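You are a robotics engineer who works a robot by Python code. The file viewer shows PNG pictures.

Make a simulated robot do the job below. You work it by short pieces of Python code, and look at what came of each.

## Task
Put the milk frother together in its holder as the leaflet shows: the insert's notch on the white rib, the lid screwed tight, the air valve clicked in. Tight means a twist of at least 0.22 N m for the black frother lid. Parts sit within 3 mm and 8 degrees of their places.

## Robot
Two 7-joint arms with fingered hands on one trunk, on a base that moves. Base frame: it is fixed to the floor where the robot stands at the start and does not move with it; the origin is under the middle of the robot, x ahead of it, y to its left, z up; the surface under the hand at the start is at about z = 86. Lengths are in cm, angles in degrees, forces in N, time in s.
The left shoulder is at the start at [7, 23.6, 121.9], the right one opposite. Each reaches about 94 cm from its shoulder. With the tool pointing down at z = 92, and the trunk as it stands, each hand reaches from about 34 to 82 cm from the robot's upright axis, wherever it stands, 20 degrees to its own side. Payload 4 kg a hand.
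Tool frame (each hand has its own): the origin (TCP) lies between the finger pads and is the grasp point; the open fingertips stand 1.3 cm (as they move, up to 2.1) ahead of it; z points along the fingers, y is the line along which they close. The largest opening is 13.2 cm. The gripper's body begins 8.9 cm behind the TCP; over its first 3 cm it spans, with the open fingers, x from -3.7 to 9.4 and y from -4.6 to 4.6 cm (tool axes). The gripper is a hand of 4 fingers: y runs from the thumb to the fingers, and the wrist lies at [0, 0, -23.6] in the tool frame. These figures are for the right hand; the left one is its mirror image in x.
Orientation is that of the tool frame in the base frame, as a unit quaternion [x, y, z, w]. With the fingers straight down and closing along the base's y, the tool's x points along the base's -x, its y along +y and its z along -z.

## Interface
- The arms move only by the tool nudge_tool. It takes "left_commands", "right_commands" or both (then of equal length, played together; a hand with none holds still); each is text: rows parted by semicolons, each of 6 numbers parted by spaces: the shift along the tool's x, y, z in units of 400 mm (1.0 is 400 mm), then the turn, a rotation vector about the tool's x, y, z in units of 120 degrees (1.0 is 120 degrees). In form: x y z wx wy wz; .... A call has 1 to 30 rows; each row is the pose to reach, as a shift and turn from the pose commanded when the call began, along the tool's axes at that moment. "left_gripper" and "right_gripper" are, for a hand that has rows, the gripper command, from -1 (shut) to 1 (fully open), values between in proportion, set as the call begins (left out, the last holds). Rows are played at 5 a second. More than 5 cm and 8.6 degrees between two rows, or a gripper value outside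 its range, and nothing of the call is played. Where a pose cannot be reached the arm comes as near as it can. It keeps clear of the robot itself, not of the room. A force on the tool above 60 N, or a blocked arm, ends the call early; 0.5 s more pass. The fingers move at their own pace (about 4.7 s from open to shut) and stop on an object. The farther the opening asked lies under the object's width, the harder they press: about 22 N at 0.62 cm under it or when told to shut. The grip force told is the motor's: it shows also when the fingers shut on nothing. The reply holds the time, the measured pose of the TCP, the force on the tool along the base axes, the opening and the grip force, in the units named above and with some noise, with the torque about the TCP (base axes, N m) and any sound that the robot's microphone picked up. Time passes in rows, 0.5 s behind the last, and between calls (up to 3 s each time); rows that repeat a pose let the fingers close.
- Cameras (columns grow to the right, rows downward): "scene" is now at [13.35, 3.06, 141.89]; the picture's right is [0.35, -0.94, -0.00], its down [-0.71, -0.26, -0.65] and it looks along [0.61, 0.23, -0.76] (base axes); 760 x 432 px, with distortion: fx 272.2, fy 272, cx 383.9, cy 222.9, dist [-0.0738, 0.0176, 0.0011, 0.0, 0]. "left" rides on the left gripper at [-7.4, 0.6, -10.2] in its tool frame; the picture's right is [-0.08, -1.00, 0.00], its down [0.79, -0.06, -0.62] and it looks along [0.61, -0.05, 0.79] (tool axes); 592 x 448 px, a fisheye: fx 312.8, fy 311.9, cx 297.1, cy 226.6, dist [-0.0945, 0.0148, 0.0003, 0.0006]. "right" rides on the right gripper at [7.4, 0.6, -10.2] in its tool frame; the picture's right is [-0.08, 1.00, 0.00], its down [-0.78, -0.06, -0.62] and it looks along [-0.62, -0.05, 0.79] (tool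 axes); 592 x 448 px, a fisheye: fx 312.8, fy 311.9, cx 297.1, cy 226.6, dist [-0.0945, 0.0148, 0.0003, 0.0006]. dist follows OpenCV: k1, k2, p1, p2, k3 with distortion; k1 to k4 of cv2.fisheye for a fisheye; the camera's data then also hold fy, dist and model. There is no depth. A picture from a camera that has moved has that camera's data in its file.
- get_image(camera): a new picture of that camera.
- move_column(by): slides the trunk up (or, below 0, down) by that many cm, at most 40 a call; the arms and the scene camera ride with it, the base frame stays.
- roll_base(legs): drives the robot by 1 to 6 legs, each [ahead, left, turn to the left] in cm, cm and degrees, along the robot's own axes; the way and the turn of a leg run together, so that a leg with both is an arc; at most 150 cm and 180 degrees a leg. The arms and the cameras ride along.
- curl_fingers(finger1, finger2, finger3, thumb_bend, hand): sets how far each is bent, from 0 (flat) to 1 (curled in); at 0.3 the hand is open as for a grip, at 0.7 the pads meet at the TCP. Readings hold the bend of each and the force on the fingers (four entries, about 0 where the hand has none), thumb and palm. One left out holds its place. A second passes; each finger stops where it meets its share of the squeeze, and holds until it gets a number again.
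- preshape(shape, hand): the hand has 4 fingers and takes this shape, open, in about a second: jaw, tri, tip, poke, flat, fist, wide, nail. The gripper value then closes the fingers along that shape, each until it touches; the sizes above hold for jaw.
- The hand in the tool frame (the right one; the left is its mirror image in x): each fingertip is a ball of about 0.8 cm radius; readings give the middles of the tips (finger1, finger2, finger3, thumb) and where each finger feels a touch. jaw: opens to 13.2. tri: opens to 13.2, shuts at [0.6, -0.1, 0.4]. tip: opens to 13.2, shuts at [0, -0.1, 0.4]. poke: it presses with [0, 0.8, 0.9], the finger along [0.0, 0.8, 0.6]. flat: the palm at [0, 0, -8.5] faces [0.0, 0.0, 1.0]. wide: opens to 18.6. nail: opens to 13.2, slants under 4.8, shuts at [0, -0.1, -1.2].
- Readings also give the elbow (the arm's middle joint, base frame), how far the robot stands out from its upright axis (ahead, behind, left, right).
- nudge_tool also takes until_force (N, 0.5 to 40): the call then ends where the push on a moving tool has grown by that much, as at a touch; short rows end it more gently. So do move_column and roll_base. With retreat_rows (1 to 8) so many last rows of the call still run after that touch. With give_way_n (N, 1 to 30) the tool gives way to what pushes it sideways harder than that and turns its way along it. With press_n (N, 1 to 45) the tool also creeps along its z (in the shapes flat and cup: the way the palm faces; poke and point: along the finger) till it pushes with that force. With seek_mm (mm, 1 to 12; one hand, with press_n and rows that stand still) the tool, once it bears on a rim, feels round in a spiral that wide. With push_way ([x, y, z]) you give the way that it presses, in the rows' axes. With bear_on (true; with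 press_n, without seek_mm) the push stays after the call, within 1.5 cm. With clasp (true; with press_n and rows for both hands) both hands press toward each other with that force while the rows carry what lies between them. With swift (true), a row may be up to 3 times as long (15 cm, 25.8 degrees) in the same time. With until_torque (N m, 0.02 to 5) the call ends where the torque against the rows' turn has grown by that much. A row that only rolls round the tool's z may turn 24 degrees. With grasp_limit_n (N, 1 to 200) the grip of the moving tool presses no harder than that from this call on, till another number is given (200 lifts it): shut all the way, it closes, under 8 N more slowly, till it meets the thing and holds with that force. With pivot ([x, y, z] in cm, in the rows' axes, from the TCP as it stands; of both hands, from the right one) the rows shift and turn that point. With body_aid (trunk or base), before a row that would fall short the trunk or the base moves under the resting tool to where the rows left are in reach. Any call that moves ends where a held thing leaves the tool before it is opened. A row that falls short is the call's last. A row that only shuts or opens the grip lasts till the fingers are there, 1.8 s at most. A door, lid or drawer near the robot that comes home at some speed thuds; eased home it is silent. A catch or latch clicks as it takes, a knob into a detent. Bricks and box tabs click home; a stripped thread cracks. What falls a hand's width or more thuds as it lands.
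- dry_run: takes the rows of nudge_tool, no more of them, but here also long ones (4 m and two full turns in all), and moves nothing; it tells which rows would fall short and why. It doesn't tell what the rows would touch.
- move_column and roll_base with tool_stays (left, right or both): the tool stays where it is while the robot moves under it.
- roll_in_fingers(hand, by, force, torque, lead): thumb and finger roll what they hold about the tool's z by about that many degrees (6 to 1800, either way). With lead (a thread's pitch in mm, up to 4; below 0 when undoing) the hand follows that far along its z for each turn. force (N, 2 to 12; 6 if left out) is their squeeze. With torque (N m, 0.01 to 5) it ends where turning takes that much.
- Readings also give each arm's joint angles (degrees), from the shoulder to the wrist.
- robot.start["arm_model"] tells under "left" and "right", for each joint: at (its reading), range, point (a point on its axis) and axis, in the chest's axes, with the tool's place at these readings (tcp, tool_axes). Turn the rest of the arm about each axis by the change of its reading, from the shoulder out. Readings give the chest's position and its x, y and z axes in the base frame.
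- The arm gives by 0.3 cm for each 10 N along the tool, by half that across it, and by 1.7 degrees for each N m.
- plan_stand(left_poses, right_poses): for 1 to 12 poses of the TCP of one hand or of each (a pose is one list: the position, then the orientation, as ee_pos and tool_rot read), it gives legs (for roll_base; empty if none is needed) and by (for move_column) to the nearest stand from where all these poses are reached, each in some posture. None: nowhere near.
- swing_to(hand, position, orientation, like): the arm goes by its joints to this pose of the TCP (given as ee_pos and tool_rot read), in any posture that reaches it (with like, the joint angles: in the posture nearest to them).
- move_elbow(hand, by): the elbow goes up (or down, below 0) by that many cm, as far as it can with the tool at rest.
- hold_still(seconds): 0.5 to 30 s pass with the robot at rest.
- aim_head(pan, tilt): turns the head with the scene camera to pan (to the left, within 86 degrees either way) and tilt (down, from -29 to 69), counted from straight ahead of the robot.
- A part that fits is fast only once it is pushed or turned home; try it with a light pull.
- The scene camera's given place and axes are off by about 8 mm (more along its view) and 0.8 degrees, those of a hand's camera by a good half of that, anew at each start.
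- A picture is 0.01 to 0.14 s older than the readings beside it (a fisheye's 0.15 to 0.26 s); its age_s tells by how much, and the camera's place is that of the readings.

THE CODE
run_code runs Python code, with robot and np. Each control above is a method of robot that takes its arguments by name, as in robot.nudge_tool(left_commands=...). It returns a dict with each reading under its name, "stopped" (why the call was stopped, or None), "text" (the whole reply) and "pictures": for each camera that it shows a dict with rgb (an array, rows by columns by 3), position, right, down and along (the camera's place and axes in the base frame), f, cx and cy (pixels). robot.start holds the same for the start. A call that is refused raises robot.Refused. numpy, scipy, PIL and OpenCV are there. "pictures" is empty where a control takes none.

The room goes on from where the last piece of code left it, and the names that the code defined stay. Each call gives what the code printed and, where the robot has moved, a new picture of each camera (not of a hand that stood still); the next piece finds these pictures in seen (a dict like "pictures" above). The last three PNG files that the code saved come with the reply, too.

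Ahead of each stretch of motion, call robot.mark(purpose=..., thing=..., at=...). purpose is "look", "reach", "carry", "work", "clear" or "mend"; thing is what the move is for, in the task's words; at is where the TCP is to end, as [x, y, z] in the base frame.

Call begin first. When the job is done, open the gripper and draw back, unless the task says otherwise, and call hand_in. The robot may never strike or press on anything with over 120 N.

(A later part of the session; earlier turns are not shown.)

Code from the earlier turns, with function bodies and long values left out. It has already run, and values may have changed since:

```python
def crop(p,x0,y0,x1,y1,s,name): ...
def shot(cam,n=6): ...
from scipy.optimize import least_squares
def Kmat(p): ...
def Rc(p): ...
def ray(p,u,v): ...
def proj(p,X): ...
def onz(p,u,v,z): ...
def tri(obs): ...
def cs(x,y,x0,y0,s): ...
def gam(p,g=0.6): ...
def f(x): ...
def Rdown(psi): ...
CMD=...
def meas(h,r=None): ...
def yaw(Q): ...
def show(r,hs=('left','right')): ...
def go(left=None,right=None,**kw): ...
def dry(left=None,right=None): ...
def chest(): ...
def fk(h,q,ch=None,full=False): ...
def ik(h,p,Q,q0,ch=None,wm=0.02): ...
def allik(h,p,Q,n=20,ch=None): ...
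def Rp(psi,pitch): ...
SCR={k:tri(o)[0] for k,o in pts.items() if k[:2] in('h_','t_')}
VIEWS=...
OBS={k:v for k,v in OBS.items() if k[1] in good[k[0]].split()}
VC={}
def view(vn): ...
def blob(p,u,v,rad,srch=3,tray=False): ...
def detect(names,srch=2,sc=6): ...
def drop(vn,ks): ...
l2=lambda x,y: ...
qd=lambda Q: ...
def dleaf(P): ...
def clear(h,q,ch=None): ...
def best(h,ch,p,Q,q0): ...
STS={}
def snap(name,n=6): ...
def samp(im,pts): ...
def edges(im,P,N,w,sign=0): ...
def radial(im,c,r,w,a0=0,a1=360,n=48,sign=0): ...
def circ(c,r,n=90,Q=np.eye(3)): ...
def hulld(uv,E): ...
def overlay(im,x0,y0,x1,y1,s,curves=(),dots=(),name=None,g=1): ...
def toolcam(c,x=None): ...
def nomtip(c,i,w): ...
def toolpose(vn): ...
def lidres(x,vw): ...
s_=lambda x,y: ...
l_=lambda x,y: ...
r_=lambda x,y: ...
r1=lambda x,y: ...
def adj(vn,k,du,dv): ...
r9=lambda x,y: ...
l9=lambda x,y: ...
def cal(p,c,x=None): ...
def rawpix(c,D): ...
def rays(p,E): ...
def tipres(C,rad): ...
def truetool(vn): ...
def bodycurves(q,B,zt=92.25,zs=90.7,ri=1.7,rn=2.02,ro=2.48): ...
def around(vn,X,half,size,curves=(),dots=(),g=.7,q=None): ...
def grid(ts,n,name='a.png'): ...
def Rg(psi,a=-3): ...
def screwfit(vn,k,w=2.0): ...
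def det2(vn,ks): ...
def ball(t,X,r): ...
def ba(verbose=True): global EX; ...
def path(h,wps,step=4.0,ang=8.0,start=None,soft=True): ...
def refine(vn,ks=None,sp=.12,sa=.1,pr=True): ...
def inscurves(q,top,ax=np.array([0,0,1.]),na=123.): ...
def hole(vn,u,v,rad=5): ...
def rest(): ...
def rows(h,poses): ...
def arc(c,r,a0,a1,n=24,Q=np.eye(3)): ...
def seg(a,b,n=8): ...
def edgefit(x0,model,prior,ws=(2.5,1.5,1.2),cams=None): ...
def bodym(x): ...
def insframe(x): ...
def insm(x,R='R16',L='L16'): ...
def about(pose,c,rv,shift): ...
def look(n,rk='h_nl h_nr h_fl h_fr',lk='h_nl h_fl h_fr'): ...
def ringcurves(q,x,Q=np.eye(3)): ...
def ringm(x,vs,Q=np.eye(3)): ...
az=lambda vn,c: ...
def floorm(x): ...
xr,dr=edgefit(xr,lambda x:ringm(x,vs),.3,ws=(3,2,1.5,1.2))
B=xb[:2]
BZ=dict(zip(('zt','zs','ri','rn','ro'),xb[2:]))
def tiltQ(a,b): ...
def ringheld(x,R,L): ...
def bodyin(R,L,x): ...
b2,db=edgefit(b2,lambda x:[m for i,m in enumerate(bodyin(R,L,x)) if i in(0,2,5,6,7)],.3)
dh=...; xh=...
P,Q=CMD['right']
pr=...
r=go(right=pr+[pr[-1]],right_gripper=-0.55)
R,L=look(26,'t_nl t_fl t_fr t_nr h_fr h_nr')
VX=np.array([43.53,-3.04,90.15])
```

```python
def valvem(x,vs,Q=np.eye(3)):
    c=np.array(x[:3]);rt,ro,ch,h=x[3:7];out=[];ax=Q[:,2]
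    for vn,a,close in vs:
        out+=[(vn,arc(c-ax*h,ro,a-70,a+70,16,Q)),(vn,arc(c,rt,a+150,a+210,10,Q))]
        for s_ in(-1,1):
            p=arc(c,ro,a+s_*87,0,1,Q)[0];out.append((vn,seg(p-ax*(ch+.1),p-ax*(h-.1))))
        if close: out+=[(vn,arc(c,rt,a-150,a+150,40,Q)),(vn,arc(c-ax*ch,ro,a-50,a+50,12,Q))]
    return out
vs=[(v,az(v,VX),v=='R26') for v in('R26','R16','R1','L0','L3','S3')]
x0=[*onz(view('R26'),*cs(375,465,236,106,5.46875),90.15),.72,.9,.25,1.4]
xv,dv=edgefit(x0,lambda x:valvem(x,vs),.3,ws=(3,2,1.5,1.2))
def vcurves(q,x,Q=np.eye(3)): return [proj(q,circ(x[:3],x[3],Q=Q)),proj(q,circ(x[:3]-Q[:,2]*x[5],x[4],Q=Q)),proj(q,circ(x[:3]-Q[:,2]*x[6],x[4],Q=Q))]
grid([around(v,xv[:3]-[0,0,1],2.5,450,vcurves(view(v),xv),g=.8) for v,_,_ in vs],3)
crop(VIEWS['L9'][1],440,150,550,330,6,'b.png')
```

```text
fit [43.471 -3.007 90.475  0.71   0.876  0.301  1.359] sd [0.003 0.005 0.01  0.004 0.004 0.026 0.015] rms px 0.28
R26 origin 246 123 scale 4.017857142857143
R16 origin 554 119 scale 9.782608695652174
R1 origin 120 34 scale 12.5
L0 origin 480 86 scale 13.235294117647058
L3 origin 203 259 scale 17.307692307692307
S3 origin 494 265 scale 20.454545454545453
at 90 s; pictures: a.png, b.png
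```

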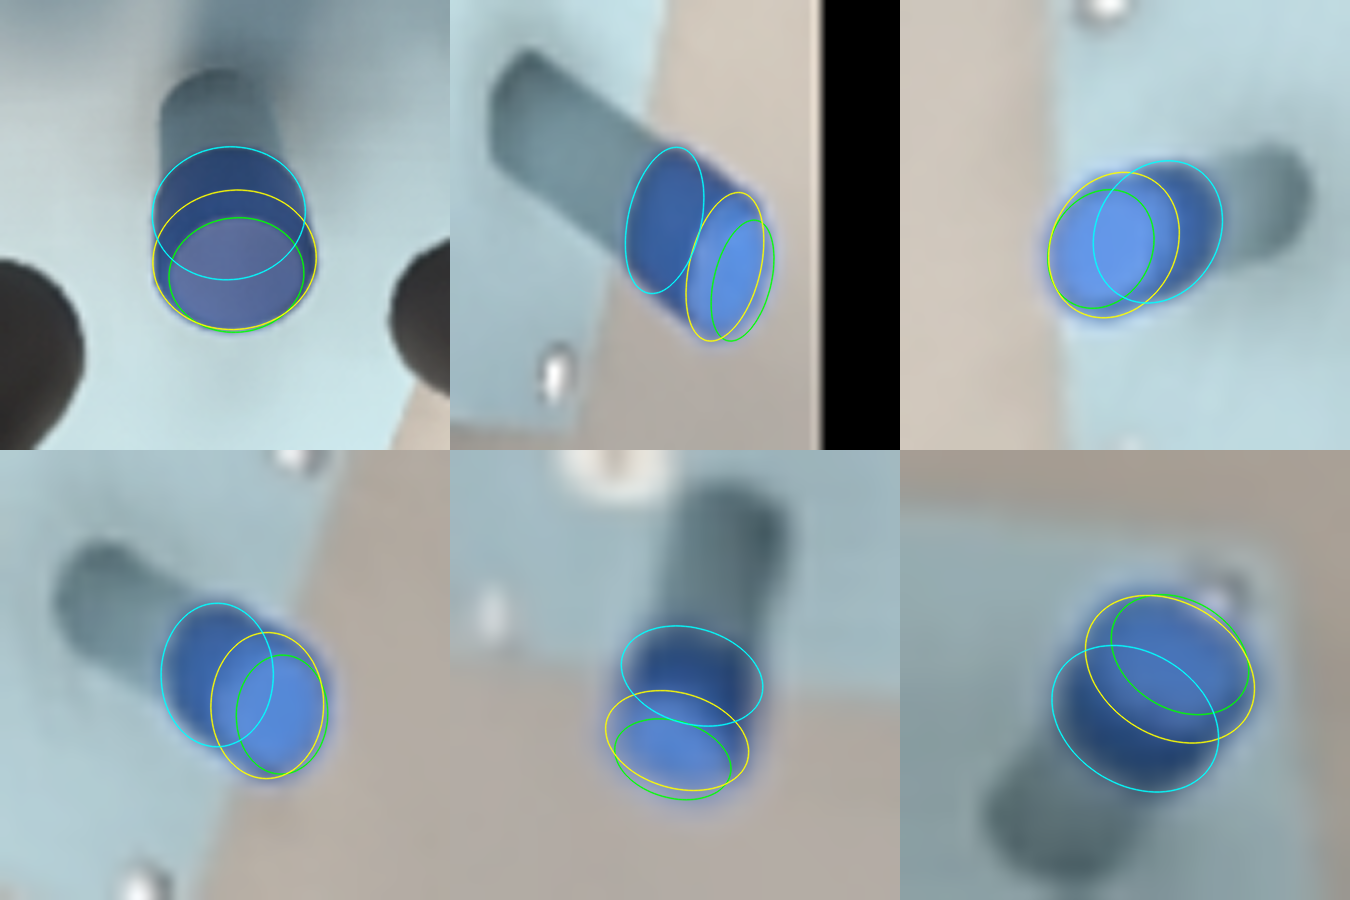

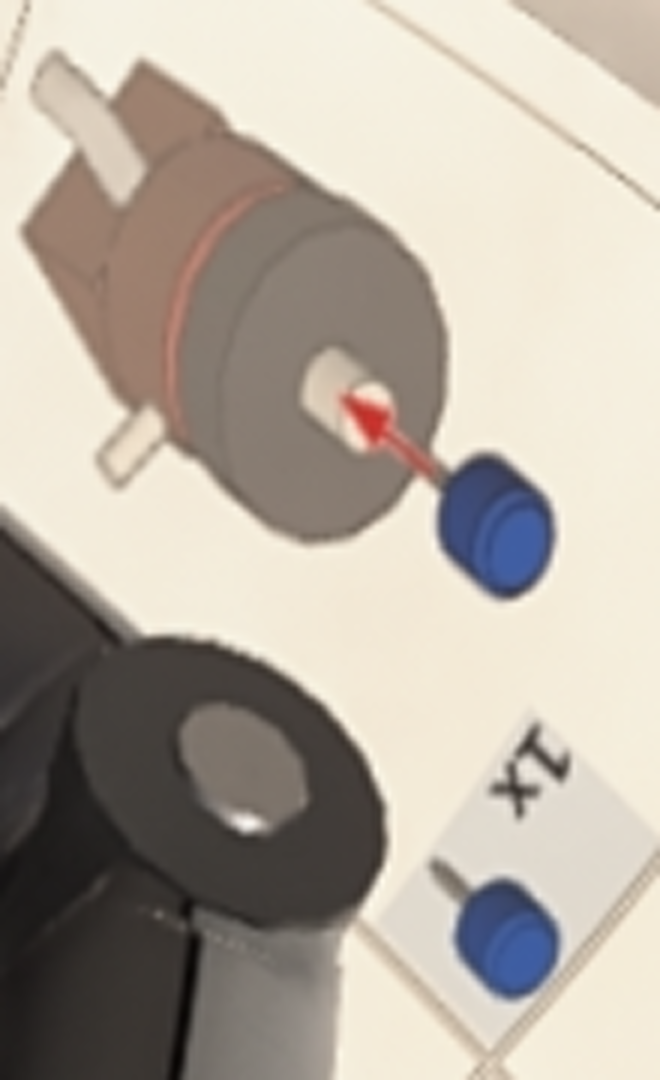

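```python
CMD['right']=(truetool('R26')[0],CMD['right'][1]);Q=CMD['right'][1];VG=xv[:3]-[0,0,.82];tgt=VG-Q@[0,0,.42]
pr=path('right',[(tgt,Q)],step=1.2);r=go(right=pr+[pr[-1]],right_gripper=-0.62)
R,L=look(27,'t_nl t_fl t_fr t_nr h_fr h_nr');P,Q=truetool(R)
x2,_=edgefit(xv,lambda x:valvem(x,[(R,az(R,xv),True)]),np.array([.3,.3,.02,.005,.005,.005,.005]))
off=Q.T@(x2[:3]-[0,0,.82]-P);print(off)
if abs(off[0]+.02)<.07 and abs(off[2]-.42)<.15:
    r=go(right=[CMD['right']]*2,right_gripper=-1,grasp_limit_n=7)
    R,L=look(28,'t_nl t_fl t_fr t_nr h_fr h_nr')
grid([around(R,xv[:3],3.5,750,vcurves(view(R),xv),g=.8)],1)
```

```text
t 91.9 stopped: None
right pos [43.63 -3.09 90.04] yaw 100.6 z [-0.05  -0.007 -0.999] F [0.6, -0.2, 0.5] T [-0.01, 0.03, 0.02] w 2.42 g 0.0 
   ff [0.0, 0.0, 0.0, 0.1, 0.0, 0.1] tips [[2.34, 10.06, -1.07], [0.0, 2.01, 0.55], [-2.27, 9.68, -0.83], [-0.09, -2.22, 0.42]] J [94.3, 46.7, -120.0, 112.4, -65.4, -4.9, -37.1]
   left_mean force : [-0.11, -0.06, -0.22]
   left_touch : [[-1.88, 1.71, 0.44], [-0.02, 2.43, 0.55], [1.88, 1.79, 0.43], [0.0, -2.58, 0.33]]
   right_mean force : [-0.24, 0.13, 0.13]
   right joints allow a turn about the tool's z of : [210.0, -140.0]
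R27 corr [ 0.067 -0.059  0.005 -0.013 -0.046  0.088] res [-0.17  0.84  0.15  1.69  0.19 -0.11 -0.12 -0.03  0.02 -0.25 -0.11 -0.24] tool [43.598 -2.979 90.066] read [43.654 -2.932 90.102]
L27 corr [ 0.092  0.064 -0.011 -0.026  0.02  -0.018] res [ 0.02  0.1   0.03 -0.11 -0.03  0.04] tool [48.768 43.896 96.971] read [48.673 43.944 96.918]
fit [43.468 -3.022 90.468  0.706  0.879  0.297  1.357] sd [0.004 0.014 0.02  0.003 0.004 0.006 0.006] rms px 0.29
[0.019 0.115 0.425]
t 93.4 stopped: None
right pos [43.63 -3.09 90.04] yaw 100.6 z [-0.05  -0.007 -0.999] F [-0.5, 1.0, 0.2] T [0.0, 0.02, -0.01] w 1.32 g 6.9 
   ff [0.1, 6.9, 0.1, 0.0, 6.7, 0.0] tips [[2.27, 9.03, -0.23], [0.02, 1.54, 0.56], [-2.22, 8.94, -0.21], [0.02, -1.53, 0.36]] J [94.3, 46.7, -120.0, 112.4, -65.4, -4.9, -37.1]
   left_mean force : [0.09, -0.04, -0.19]
   left_touch : [[-1.89, 1.79, 0.49], [0.02, 2.36, 0.53], [1.75, 1.77, 0.5], [0.08, -2.61, 0.42]]
   right_mean force : [0.18, 0.02, -0.1]
   right_touch : [None, [0.03, 0.99, 0.43], None, [-0.08, -0.83, 0.45]]
   right joints allow a turn about the tool's z of : [210.0, -140.0]
R28 corr [ 0.061 -0.055 -0.012 -0.005 -0.049  0.08 ] res [-0.09  0.75  0.12  1.74  0.17 -0.07 -0.11 -0.06 -0.04 -0.27 -0.08 -0.28] tool [43.607 -2.987 90.081] read [43.654 -2.932 90.102]
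L28 corr [ 0.097  0.066 -0.006 -0.024  0.017 -0.017] res [ 0.03  0.12  0.05 -0.12 -0.06  0.03] tool [48.771 43.891 96.968] read [48.672 43.944 96.918]
R28 origin 211 120 scale 3.865979381443299
at 93 s; pictures: scene, right, d.png, a.png
```

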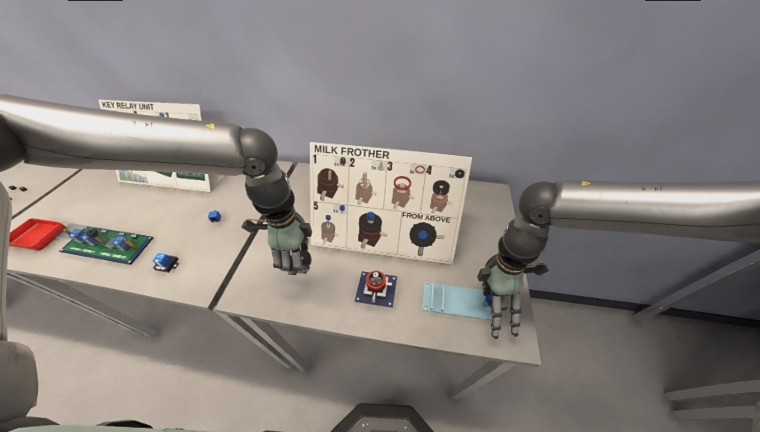

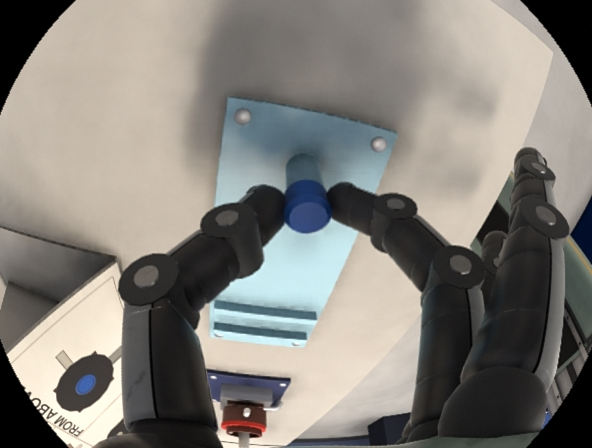

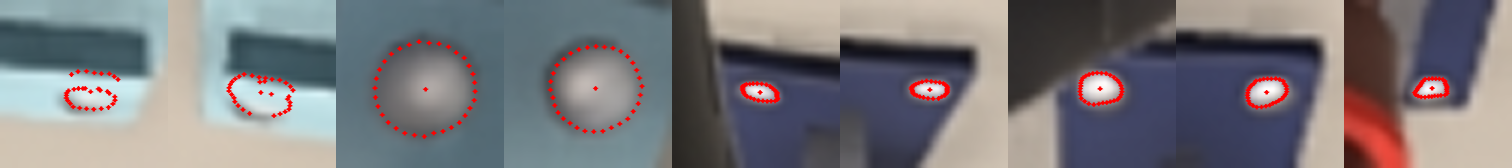

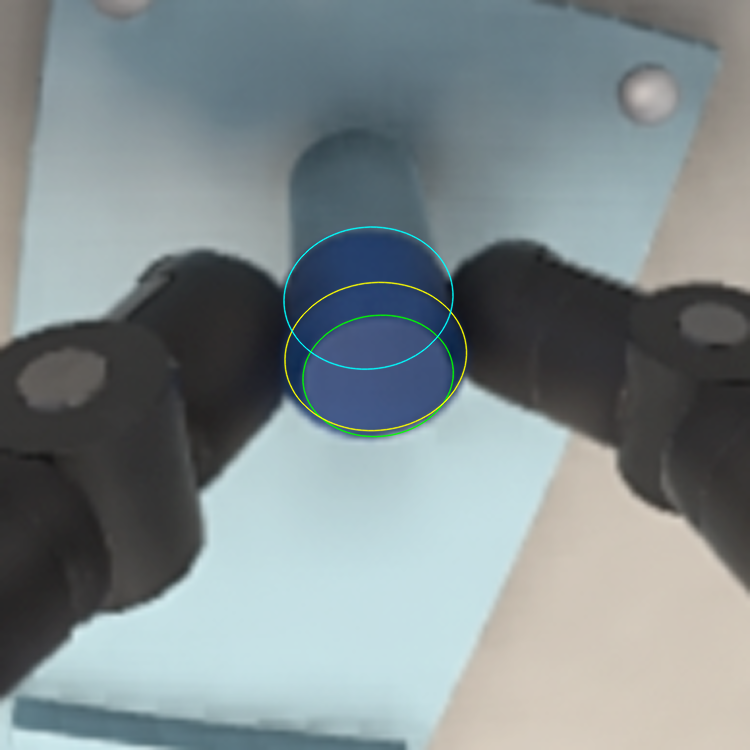

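```python
for v in('R27','R28'): drop(v,'t_nl t_fl');refine(v,pr=False)
P,Q=truetool('R28');x2,_=edgefit(xv,lambda x:valvem(x,[('R28',az('R28',xv),True)]),np.array([.3,.3,.02,.005,.005,.005,.005]));VT=(Q.T@(x2[:3]-P),Q.T@[0,0,1.]);print(VT)
CMD['right']=(P,CMD['right'][1]);P,Q=CMD['right'];CMD['left']=(truetool('L28')[0],CMD['left'][1])
robot.mark(purpose="carry",thing="air valve",at=[47,5,98])
r=go(right=[(P+[0,0,z],Q) for z in(.2,.6,1.1,1.7,2.4,3.2,4.2)])
if not r['stopped'] and r['right_width']>1.1:
    pr=path('right',[([47.5,5,98],Q)],step=2)
    pl=path('left',[([47.6,33,98.5],Rdown(170)),([46.85,26,97.8],Rdown(232)),([*b2,95.9],Rdown(245))],step=2,ang=8.3);print(len(pl))
    d=dry(left=pl,right=pr)
    if 'short' not in d['text']:
        robot.mark(purpose="carry",thing="black frother lid",at=[b2[0],b2[1],93.4])
        r=go(left=pl+[pl[-1]],right=pr)
        snap('R29');snap('L29');VC['L29']=np.zeros(6);VC['R29']=np.zeros(6)
        grid([around('L29',np.array([*b2,95]),4.5,750,g=.6),around('R29',np.array([*b2,93.5]),5,750,g=.6)[::-1,::-1]],2)
```

```text
fit [43.485 -2.976 90.467  0.707  0.872  0.299  1.36 ] sd [0.005 0.015 0.021 0.003 0.004 0.005 0.005] rms px 0.36
(array([-0.026,  0.138, -0.406]), array([-0.001,  0.049, -0.999]))
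t 95.4 stopped: None
right pos [43.43 -3.22 94.31] yaw 100.6 z [-0.05  -0.007 -0.999] F [0.0, 0.1, -0.1] T [-0.05, -0.01, -0.05] w 1.31 g 6.9 
   ff [0.0, 6.9, 0.1, 0.0, 6.7, 0.0] tips [[2.26, 8.22, 0.24], [0.02, 1.54, 0.56], [-2.25, 7.96, 0.26], [0.02, -1.53, 0.36]] J [98.9, 48.7, -117.5, 116.3, -70.2, -1.5, -34.9]
   left_touch : [[-1.95, 1.75, 0.46], [-0.1, 2.45, 0.48], [1.8, 1.77, 0.47], [0.1, -2.61, 0.29]]
   right_touch : [None, [-0.05, 0.95, 0.52], None, [-0.17, -0.84, 0.51]]
   right joints allow a turn about the tool's z of : [210.0, -140.0]
23
every row is in reach
left fingertips at the last pose, as now bent (base frame): [[47.8, 22.5, 95.4], [49.6, 24.2, 95.4], [49.7, 26.7, 95.4], [43.9, 26.9, 95.5]]
right fingertips at the last pose, as now bent (base frame): [[39.7, 1.2, 98.3], [45.9, 4.7, 97.6], [39.1, 5.8, 98.2], [48.8, 5.2, 97.7]]
t 100.9 stopped: None
left pos [46.73 25.41 95.83] yaw -115.2 z [-0.002  0.003 -1.   ] F [-0.1, -0.2, -0.2] T [0.05, -0.02, -0.02] w 3.96 g 13.3 
   ff [5.6, 3.8, 4.6, 0.1, 12.8, 0.0] tips [[-2.35, 2.02, 0.44], [-0.05, 2.94, 0.53], [2.29, 2.06, 0.47], [0.0, -3.26, 0.39]] J [97.8, 14.5, -111.5, 102.5, -69.4, 3.0, 152.0]
right pos [47.47  4.83 98.04] yaw 100.6 z [-0.05  -0.007 -0.999] F [-0.2, -0.1, -0.6] T [0.01, -0.01, 0.0] w 1.25 g 6.9 
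   ff [0.1, 6.5, 0.0, 0.0, 6.5, 0.1] tips [[2.27, 7.8, 0.32], [0.02, 1.54, 0.56], [-2.34, 7.69, 0.44], [0.05, -1.64, 0.36]] J [103.6, 34.1, -116.2, 109.7, -70.1, 6.9, -26.7]
   left_touch : [[-1.9, 1.7, 0.51], [0.06, 2.46, 0.46], [1.85, 1.82, 0.44], [-0.01, -2.56, 0.32]]
   right_touch : [None, [-0.01, 0.89, 0.46], None, [-0.08, -0.93, 0.44]]
   left joints allow a turn about the tool's z of : [340.0, -20.0]
   right joints allow a turn about the tool's z of : [200.0, -150.0]
L29 origin 184 81 scale 3.3783783783783785
R29 origin 228 305 scale 7.211538461538462
at 101 s; pictures: scene, right, left, a.png
```

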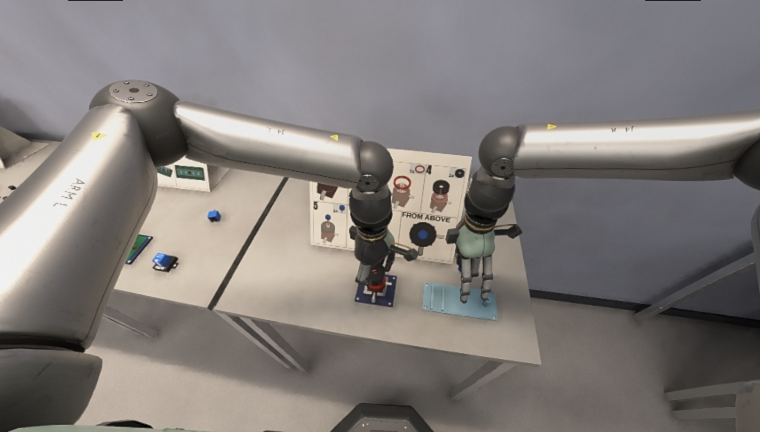

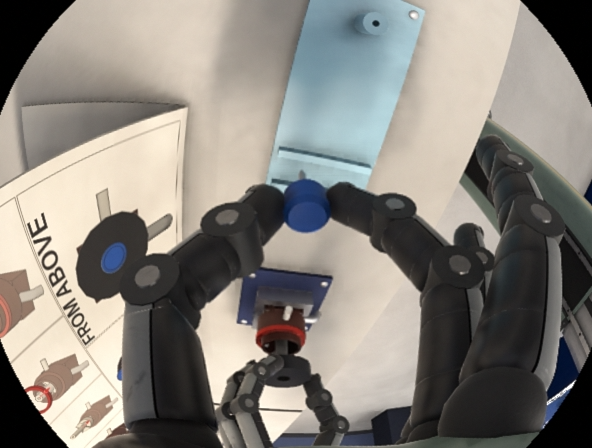

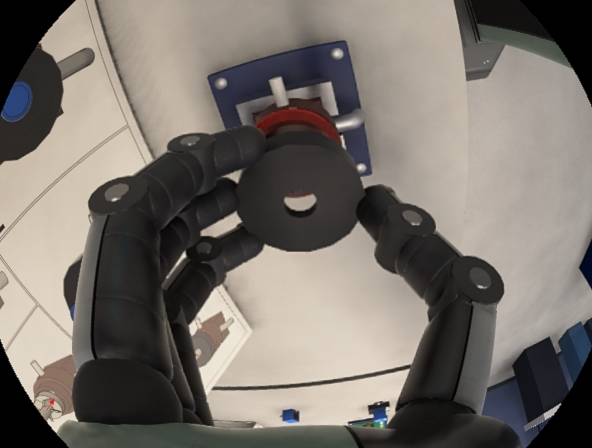

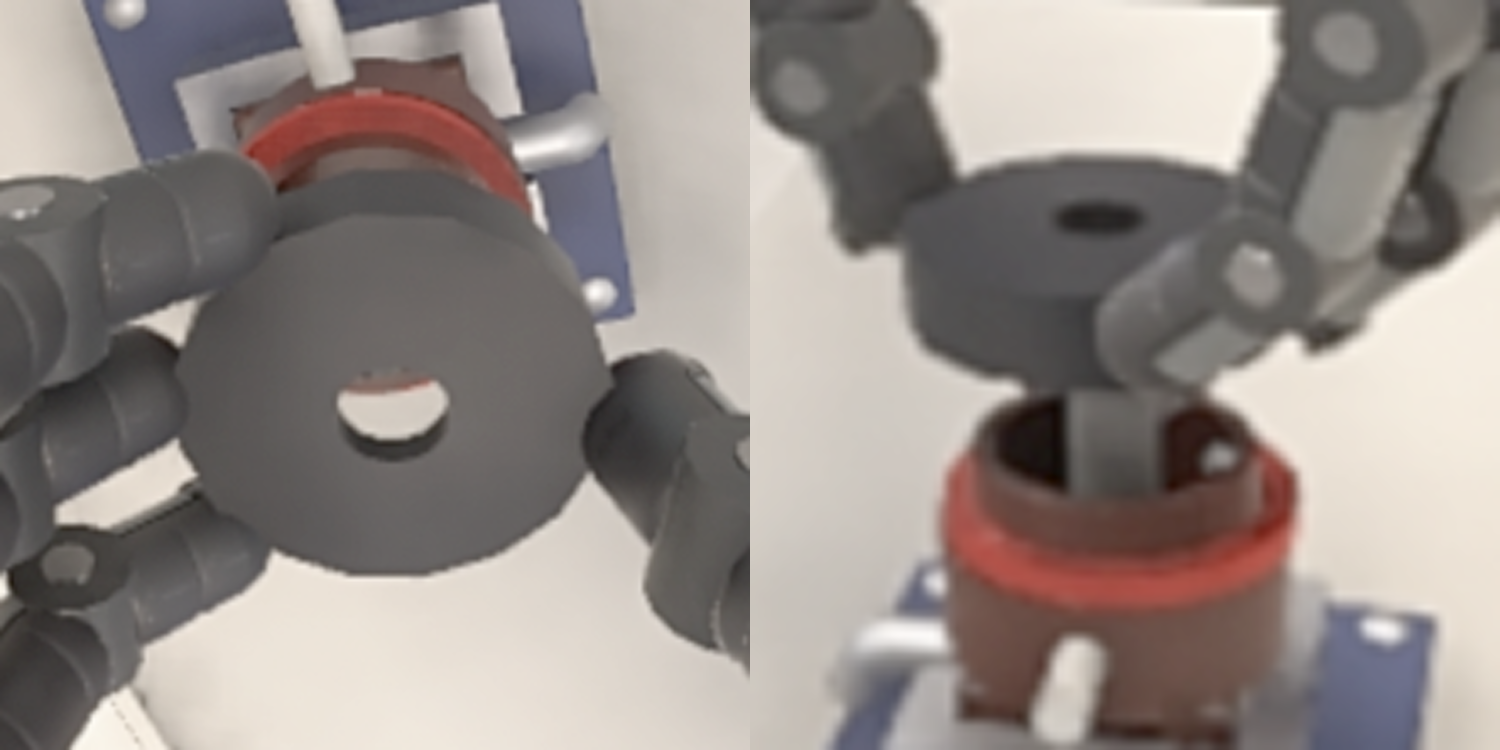

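```python
ts=det2('L29','h_nl h_nr h_fr')+det2('R29','h_nr h_fr h_fl t_nr');grid(ts,len(ts),'d.png');refine('L29');refine('R29')
def intool(q,P,Q):
    q=dict(q);q['position']=Q.T@(q['position']-P)
    for k in('right','down','along'): q[k]=Q.T@q[k]
    return q
def lidm(x,L='L29',R='R29'):
    Q=tiltQ(x[3],x[4]);c=np.array(x[:3]);ro,h,rh,th=x[5:];b=c-Q[:,2]*h;a=az(L,c)
    return [(L,arc(c,ro,a+140,a+250,30,Q)),(L,arc(c,ro,a-75,a+70,30,Q)),(L,arc(b,ro,a-65,a+25,20,Q)),(L,arc(c,rh,a-70,a+70,12,Q)),(L,arc(c,rh,a+120,a+240,12,Q)),(L,arc(c-Q[:,2]*th,rh,a+120,a+240,12,Q)),
    (R,arc(c,ro,50,140,20,Q)),(R,arc(b,ro,185,260,20,Q)),(R,arc(b,ro,310,335,8,Q)),(R,arc(c,rh,0,345,20,Q))]
P,Q=truetool('L29')
xl,dl=edgefit([*(P+Q@[0,0,.1]),0,0,2.55,1.36,.68,.3],lidm,np.array([.3,.3,.3,3,3,.03,.1,.1,.1]),ws=(4,3,2,1.5,1.2))
print('in tool',Q.T@(xl[:3]-P),Q.T@tiltQ(*xl[3:5])[:,2],'tool z',Q[:,2])
def lidcurves(q,x): Q=tiltQ(x[3],x[4]);return [proj(q,circ(x[:3],x[5],Q=Q)),proj(q,circ(x[:3]-Q[:,2]*x[6],x[5],Q=Q)),proj(q,circ(x[:3],x[7],Q=Q))]
b3,db=edgefit(b2,lambda x:[('R29',arc([*x,BZ['zt']],BZ['ri'],150,330)),('R29',arc([*x,BZ['zt']],BZ['rn'],120,170)),('R29',arc([*x,BZ['zt']],BZ['rn'],20,50)),('R29',seg([x[0]-.6,x[1],92.2],[x[0]-.6,x[1],93])),('R29',seg([x[0]+.6,x[1],92.2],[x[0]+.6,x[1],93]))],.2)
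grid([around('L29',xl[:3],3.5,750,lidcurves(view('L29'),xl),dl['L29'],g=.5),around('R29',np.array([*b2,93.5]),4.2,750,lidcurves(view('R29'),xl)+bodycurves(view('R29'),b2,**BZ)[:2],g=.6)],2)
```

```text
L29 corr [ 0.021 -0.004  0.036 -0.032 -0.017  0.141] res [-0.04  0.61 -0.17  0.02  0.21 -0.58] tool [46.768 25.464 95.822] read [46.777 25.433 95.848]
R29 corr [-0.023  0.018  0.067  0.003 -0.043  0.114] res [-0.03  0.06 -0.45 -0.46  0.21  0.1   0.07  0.09] tool [47.452  4.944 98.118] read [47.429  4.886 98.162]
fit [46.658 25.439 95.762 -0.343  0.236  2.526  1.388  0.641  0.455] sd [0.005 0.008 0.011 0.213 0.232 0.006 0.014 0.005 0.013] rms px 0.34
in tool [-0.069 -0.089  0.06 ] [ 0.009 -0.    -1.   ] tool z [-0.001  0.002 -1.   ]
fit [46.85  25.222] sd [0.008 0.017] rms px 0.39
L29 origin 208 112 scale 4.1208791208791204
R29 origin 238 314 scale 8.720930232558139
at 101 s; pictures: d.png, a.png
```

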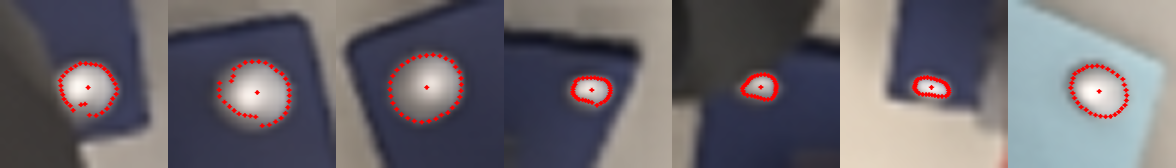

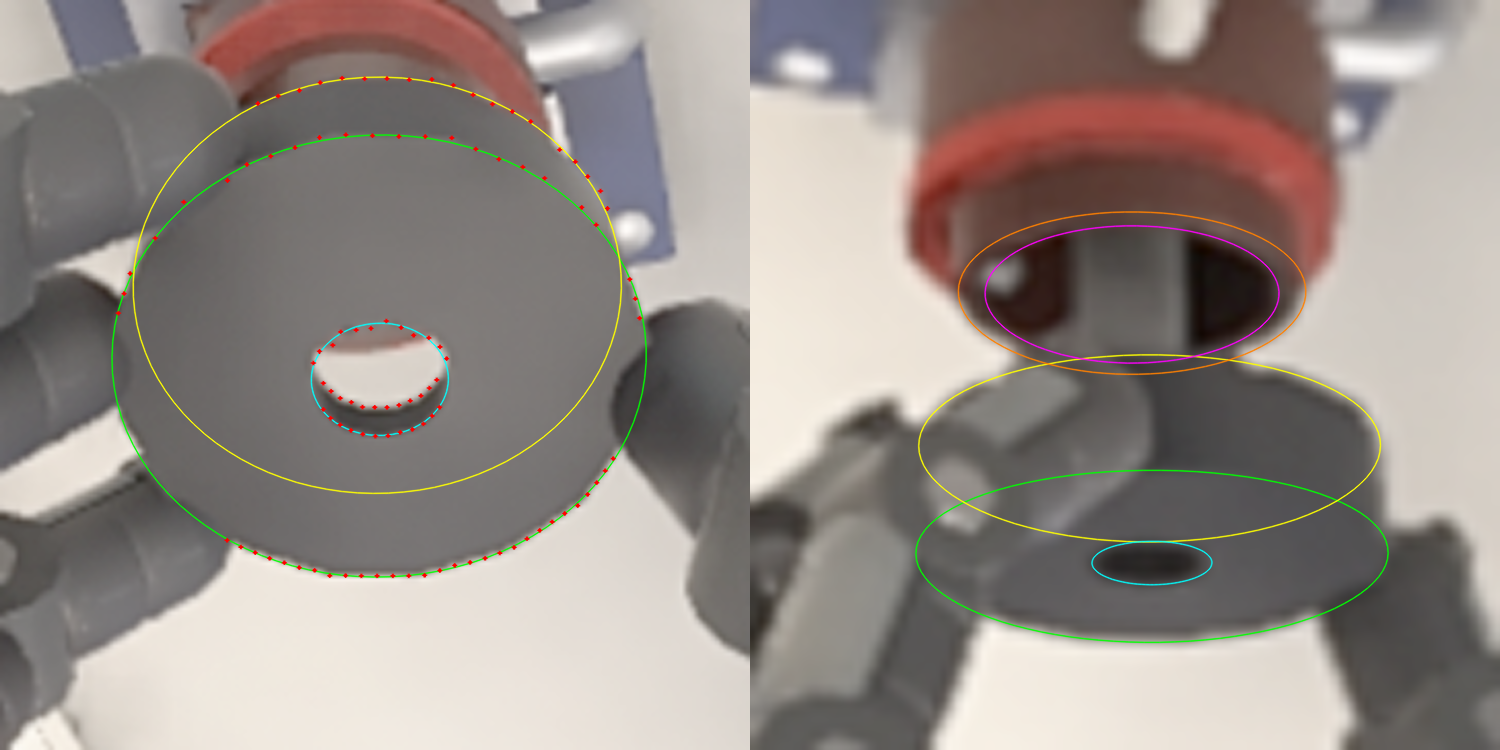

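```python
def sph(vn,k):
    q=view(vn);X=SCR[k];c=np.array(OBS[vn,k]);c0=proj(q,X)[0];C=proj(q,circ(X,.33,32))-c0;N=C/np.linalg.norm(C,axis=1)[:,None]
    im=q['rgb'].astype(np.float32);g=np.log(im[:,:,1]+10)*60
    for it in range(3):
        E,gg=edges(np.dstack([g]*3),c+C,N,1.2,-1);c=E.mean(0)-C.mean(0)
    return c
for k in('h_nl','h_nr','h_fr'): c=sph('L29',k);print(k,c-OBS['L29',k]);OBS['L29',k]=tuple(c)
drop('R29','h_fr');det2('R29','h_nl');refine('L29');refine('R29')
def body2(x):
    bx,by,zt=x[:3];z=BZ
    return [('L28',arc([bx,by,zt],z['ri'],20,60)),('L28',arc([bx,by,zt],z['ri'],120,230)),('L28',arc([bx,by,zt],z['rn'],205,245)),('L28',arc([bx,by,zt],z['rn'],290,330)),('L28',arc([bx,by,zt],z['rn'],30,150)),
    ('R29',arc([bx,by,zt],z['ri'],150,240)),('R29',arc([bx,by,zt],z['ri'],295,335)),('R29',arc([bx,by,zt],z['rn'],120,160)),('R29',arc([bx,by,zt],z['rn'],25,50)),('R29',arc([bx,by,zt],z['rn'],210,330))]
x3,db=edgefit([*b2,92.3],body2,.2)
st=hole('L28',*cs(700-(1046-700),700-167,240,302,9.2105),rad=1.5);print('stem',st,onz(view('L28'),*st,94.08),onz(view('R25'),*hole('R25',308,256,6),94.08))
xl,dl=edgefit(xl,lidm,np.array([.3,.3,.3,1,1,.03,.1,.1,.1]));P,Q=truetool('L29');print('in tool',Q.T@(xl[:3]-P))
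T=np.array([STS[k]['left_touch'] for k in STS if 'left_touch' in STS[k] and k[0]=='R']);print(T.mean(0),T.std(0))
s=least_squares(lambda x:np.linalg.norm(T.mean(0)[:,:2]-x[:2],axis=1)-x[2]+np.array([0,0,0,.03]),[0,0,2.5]);print(s.x,s.fun)
grid([around('L28',np.array([*b2,92.5]),3.2,750,bodycurves(view('L28'),x3[:2],**dict(BZ,zt=x3[2]))[:2],db['L28'],g=.6),around('R29',np.array([*b2,92.5]),3.2,750,bodycurves(view('R29'),x3[:2],**dict(BZ,zt=x3[2]))[:2],db['R29'],g=.6)],2)
```

```text
h_nl [0.005 0.152]
h_nr [-0.198  0.221]
h_fr [-0.119  0.064]
L29 corr [ 0.024 -0.016  0.031 -0.026 -0.024  0.182] res [-0.09  0.63 -0.11 -0.01  0.22 -0.37] tool [46.761 25.451 95.817] read [46.777 25.433 95.848]
R29 corr [-0.017  0.035  0.064  0.017 -0.06   0.095] res [-0.02 -0.03  0.21  0.01  0.06  0.02 -1.19 -0.01] tool [47.448  4.954 98.13 ] read [47.429  4.886 98.162]
fit [46.796 25.354 92.289] sd [0.008 0.01  0.006] rms px 0.58
stem [277.499 359.353] [46.792 25.336 94.08 ] [46.819 25.347 94.08 ]
fit [46.646 25.41  95.785 -0.314  0.295  2.517  1.389  0.639  0.456] sd [0.005 0.008 0.012 0.208 0.231 0.006 0.014 0.005 0.013] rms px 0.34
in tool [-0.087 -0.087  0.032]
[[-1.889  1.712  0.483]
 [ 0.01   2.451  0.504]
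 [ 1.808  1.778  0.508]
 [-0.002 -2.595  0.348]] [[0.035 0.064 0.036]
 [0.031 0.061 0.033]
 [0.055 0.059 0.042]
 [0.031 0.035 0.057]]
[-0.009 -0.069  2.564] [ 0.025 -0.044  0.027 -0.008]
L28 origin 243 310 scale 10.714285714285714
R29 origin 248 316 scale 11.363636363636363
at 101 s; pictures: a.png
```

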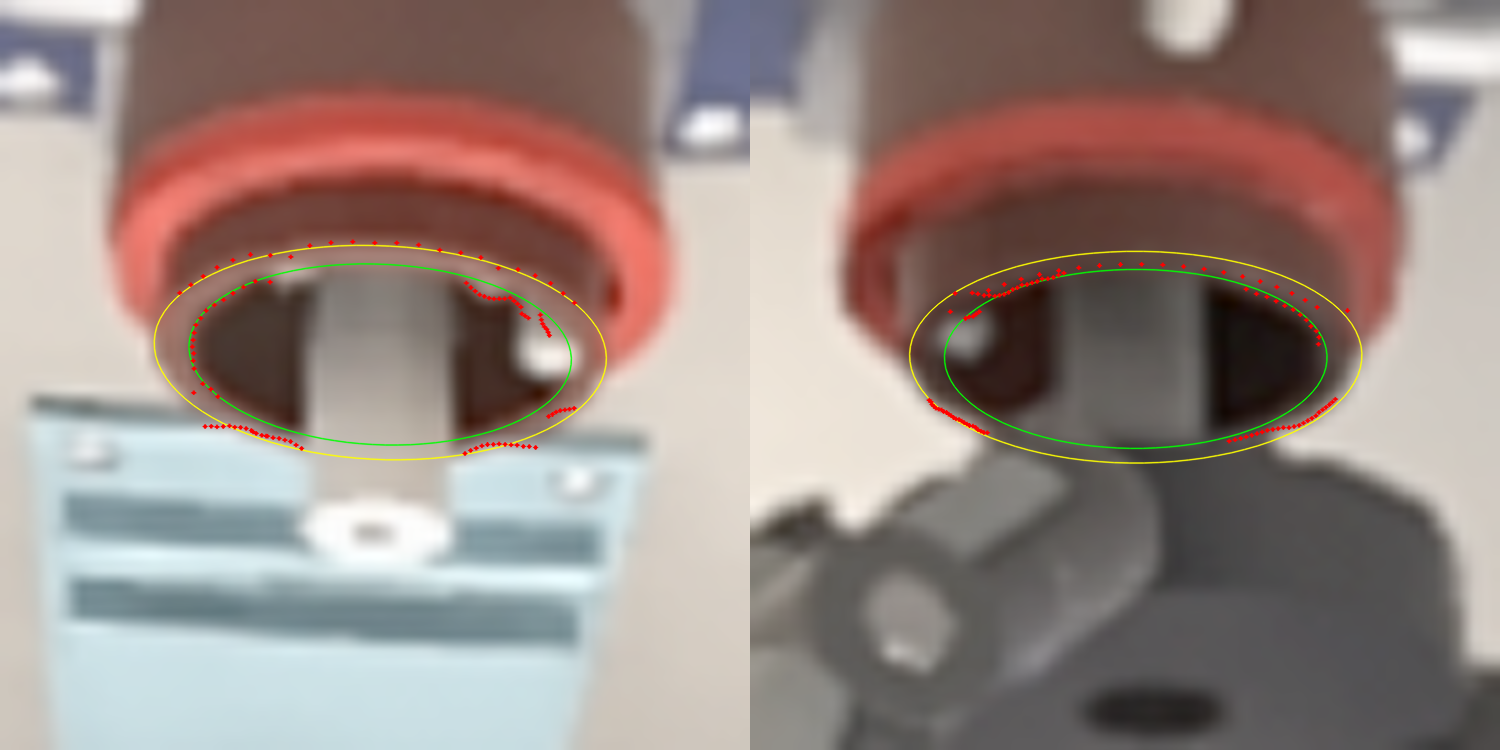

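```python
STEM=np.array([46.81,25.345,94.08]);LT=Q.T@(xl[:3]-P)
CMD['left']=(P,CMD['left'][1]);P,Q=CMD['left']
pl=path('left',[(P+[.16,-.07,-1.08],Q)],step=1);r=go(left=pl+[pl[-1]])
def look2(n,lk='h_nl h_nr h_fr',rk='h_nr h_fl t_nr'):
    R,L=look(n,rk,lk);return R,L
R,L=look2(30)
P,Q=truetool(L);x0=xl.copy();x0[:3]=P+Q@LT
xl2,dl=edgefit(x0,lambda x:lidm(x,L,R),np.array([.3,.3,.3,1,1,.005,.005,.005,.005]));print(x0[:3],xl2[:3]-STEM)
grid([around(L,xl2[:3]-[0,0,.5],1.5,750,lidcurves(view(L),xl2)[2:]+[proj(view(L),circ(STEM,.6)),proj(view(L),circ(STEM,.2))],g=.5),around(R,np.array([*b2,93.5]),4.2,750,lidcurves(view(R),xl2)+bodycurves(view(R),STEM[:2],**BZ)[:2],g=.6)],2)
```

```text
t 102.2 stopped: None
left pos [46.99 25.44 94.73] yaw -115.2 z [-0.002  0.003 -1.   ] F [-0.1, 0.2, -0.4] T [0.0, -0.02, 0.0] w 3.96 g 13.4 
   ff [5.5, 3.8, 4.5, 0.0, 12.8, 0.0] tips [[-2.35, 2.02, 0.44], [-0.05, 2.94, 0.53], [2.29, 2.06, 0.47], [0.0, -3.26, 0.39]] J [96.7, 14.2, -112.0, 101.6, -68.8, 2.1, 151.3]
   left_mean force : [0.11, 0.28, -0.39]
   left_touch : [[-1.89, 1.7, 0.52], [-0.03, 2.4, 0.49], [1.76, 1.78, 0.51], [-0.02, -2.62, 0.3]]
   right_mean force : [-0.37, -0.05, 0.2]
   right_touch : [None, [0.01, 0.96, 0.52], None, [-0.17, -0.86, 0.4]]
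   left joints allow a turn about the tool's z of : [340.0, -20.0]
R30 corr [-0.012  0.052  0.068  0.003 -0.046  0.052] res [-0.19 -0.08  0.06  0.04  0.06  0.04] tool [47.441  4.981 98.139] read [47.43   4.896 98.162]
L30 corr [ 0.047 -0.018 -0.01  -0.01  -0.03   0.187] res [-0.07  0.17 -0.01  0.08  0.06 -0.41] tool [46.978 25.424 94.888] read [47.025 25.427 94.89 ]
fit [46.877 25.446 94.745 -0.086  0.026  2.54   1.391  0.649  0.455] sd [0.005 0.008 0.011 0.209 0.223 0.005 0.005 0.004 0.005] rms px 0.31
[46.862 25.382 94.856] [0.067 0.101 0.665]
L30 origin 261 158 scale 9.868421052631579
R30 origin 237 313 scale 8.522727272727273
at 102 s; pictures: scene, left, d.png, a.png
```

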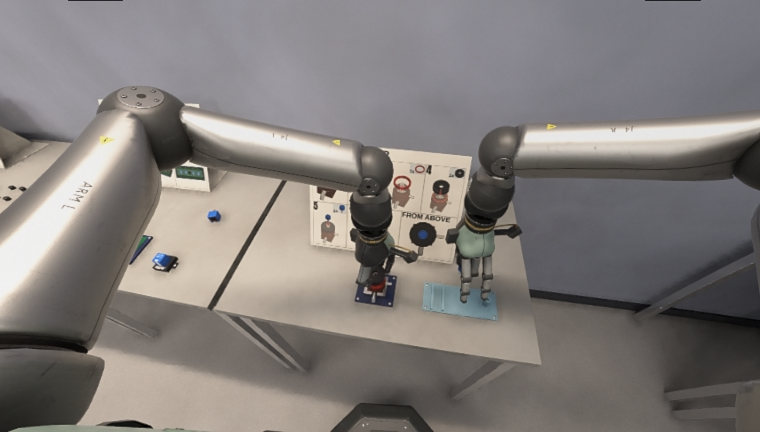

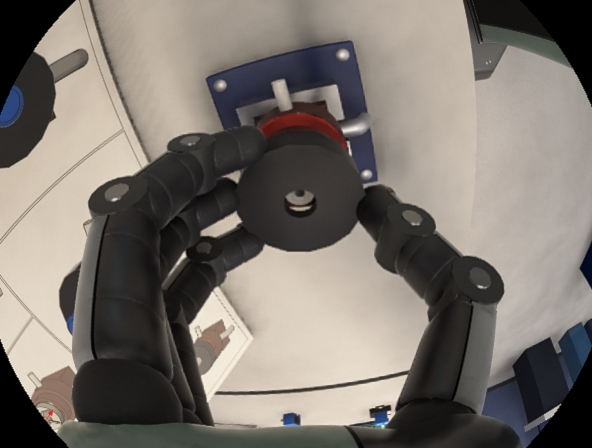

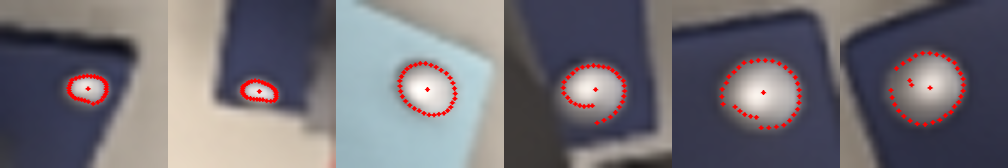

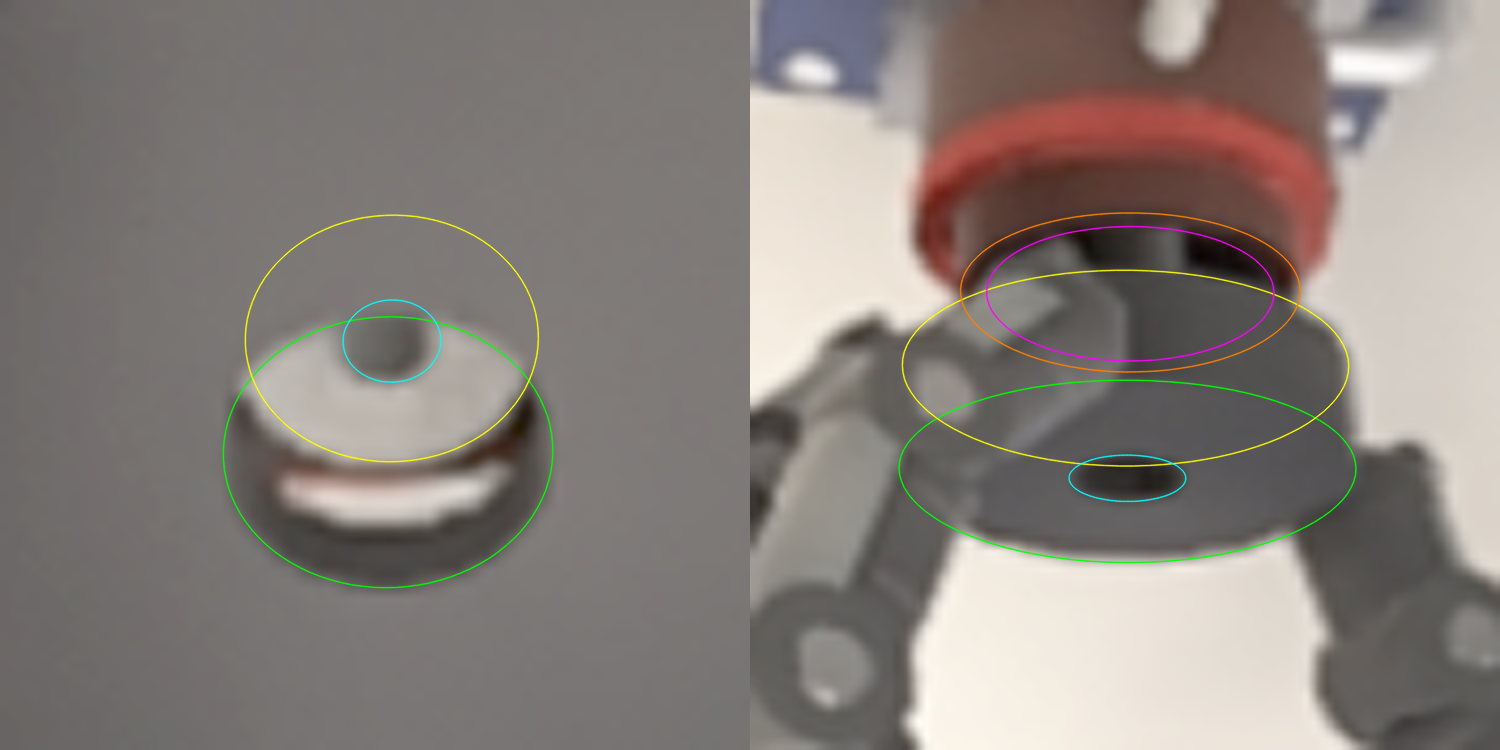

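```python
cams={'L30':toolcam('left'),'L29':toolcam('left')}
for Rv,Lv in(('R16','L16'),('R17','L17'),('R29','L29'),('R30','L30')): cams[Rv]=intool(view(Rv),*truetool(Lv))
def lidt(x):
    Q=tiltQ(x[3],x[4]);c=np.array(x[:3]);ro,h,rh,th,bl=x[5:];b=c+Q[:,2]*h;out=[]
    for L_ in('L29','L30'):
        out+=[(L_,arc(c,ro-bl*.4,-70,35,30,Q)),(L_,arc(c,ro,110,250,30,Q)),(L_,arc(b,ro,155,240,20,Q)),(L_,arc(c,rh,110,250,12,Q)),(L_,arc(c,rh,-60,60,12,Q))]
    for R_ in('R16','R17'):
        out+=[(R_,arc(b,ro-bl*.7,-50,25,24,Q)),(R_,arc(c,ro,-50,25,24,Q))]
    for R_ in('R29','R30'):
        out+=[(R_,arc(c,ro-bl,-75,15,20,Q)),(R_,arc(c,rh,0,345,20,Q))]
    out+=[('R29',arc(b,ro-bl,175,235,20,Q))]
    return out
xt,dt=edgefit([-.1,-.08,.08,0,0,2.54,1.39,.65,.45,.03],lidt,np.array([.3,.3,.3,2,2,.1,.1,.1,.1,.05]),cams=cams,ws=(3,2,1.5,1.2))
P,Q=truetool('L30');print(P+Q@xt[:3]-STEM, onz(view('L30'),*cs(384,341,261,158,9.8684),94.08))
ts=[]
for v in('R16','R17'):
    q=cams[v];ts.append(around(v,xt[:3],3.5,750,[proj(q,circ(xt[:3],xt[5])),proj(q,circ(xt[:3]+[0,0,xt[6]],xt[5])),proj(q,circ(xt[:3],xt[7]))],dt[v],g=.5,q=q))
grid(ts,2)
```

```text
fit [-0.025 -0.104  0.118 -0.257 -0.566  2.555  1.389  0.645  0.45   0.046] sd [0.004 0.003 0.006 0.174 0.171 0.003 0.01  0.004 0.1   0.015] rms px 0.38
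[0.063 0.101 0.69 ] [46.839 25.334 94.08 ]
R16 origin -29 182 scale 7.653061224489796
R17 origin -43 177 scale 7.5
at 102 s; pictures: a.png
```

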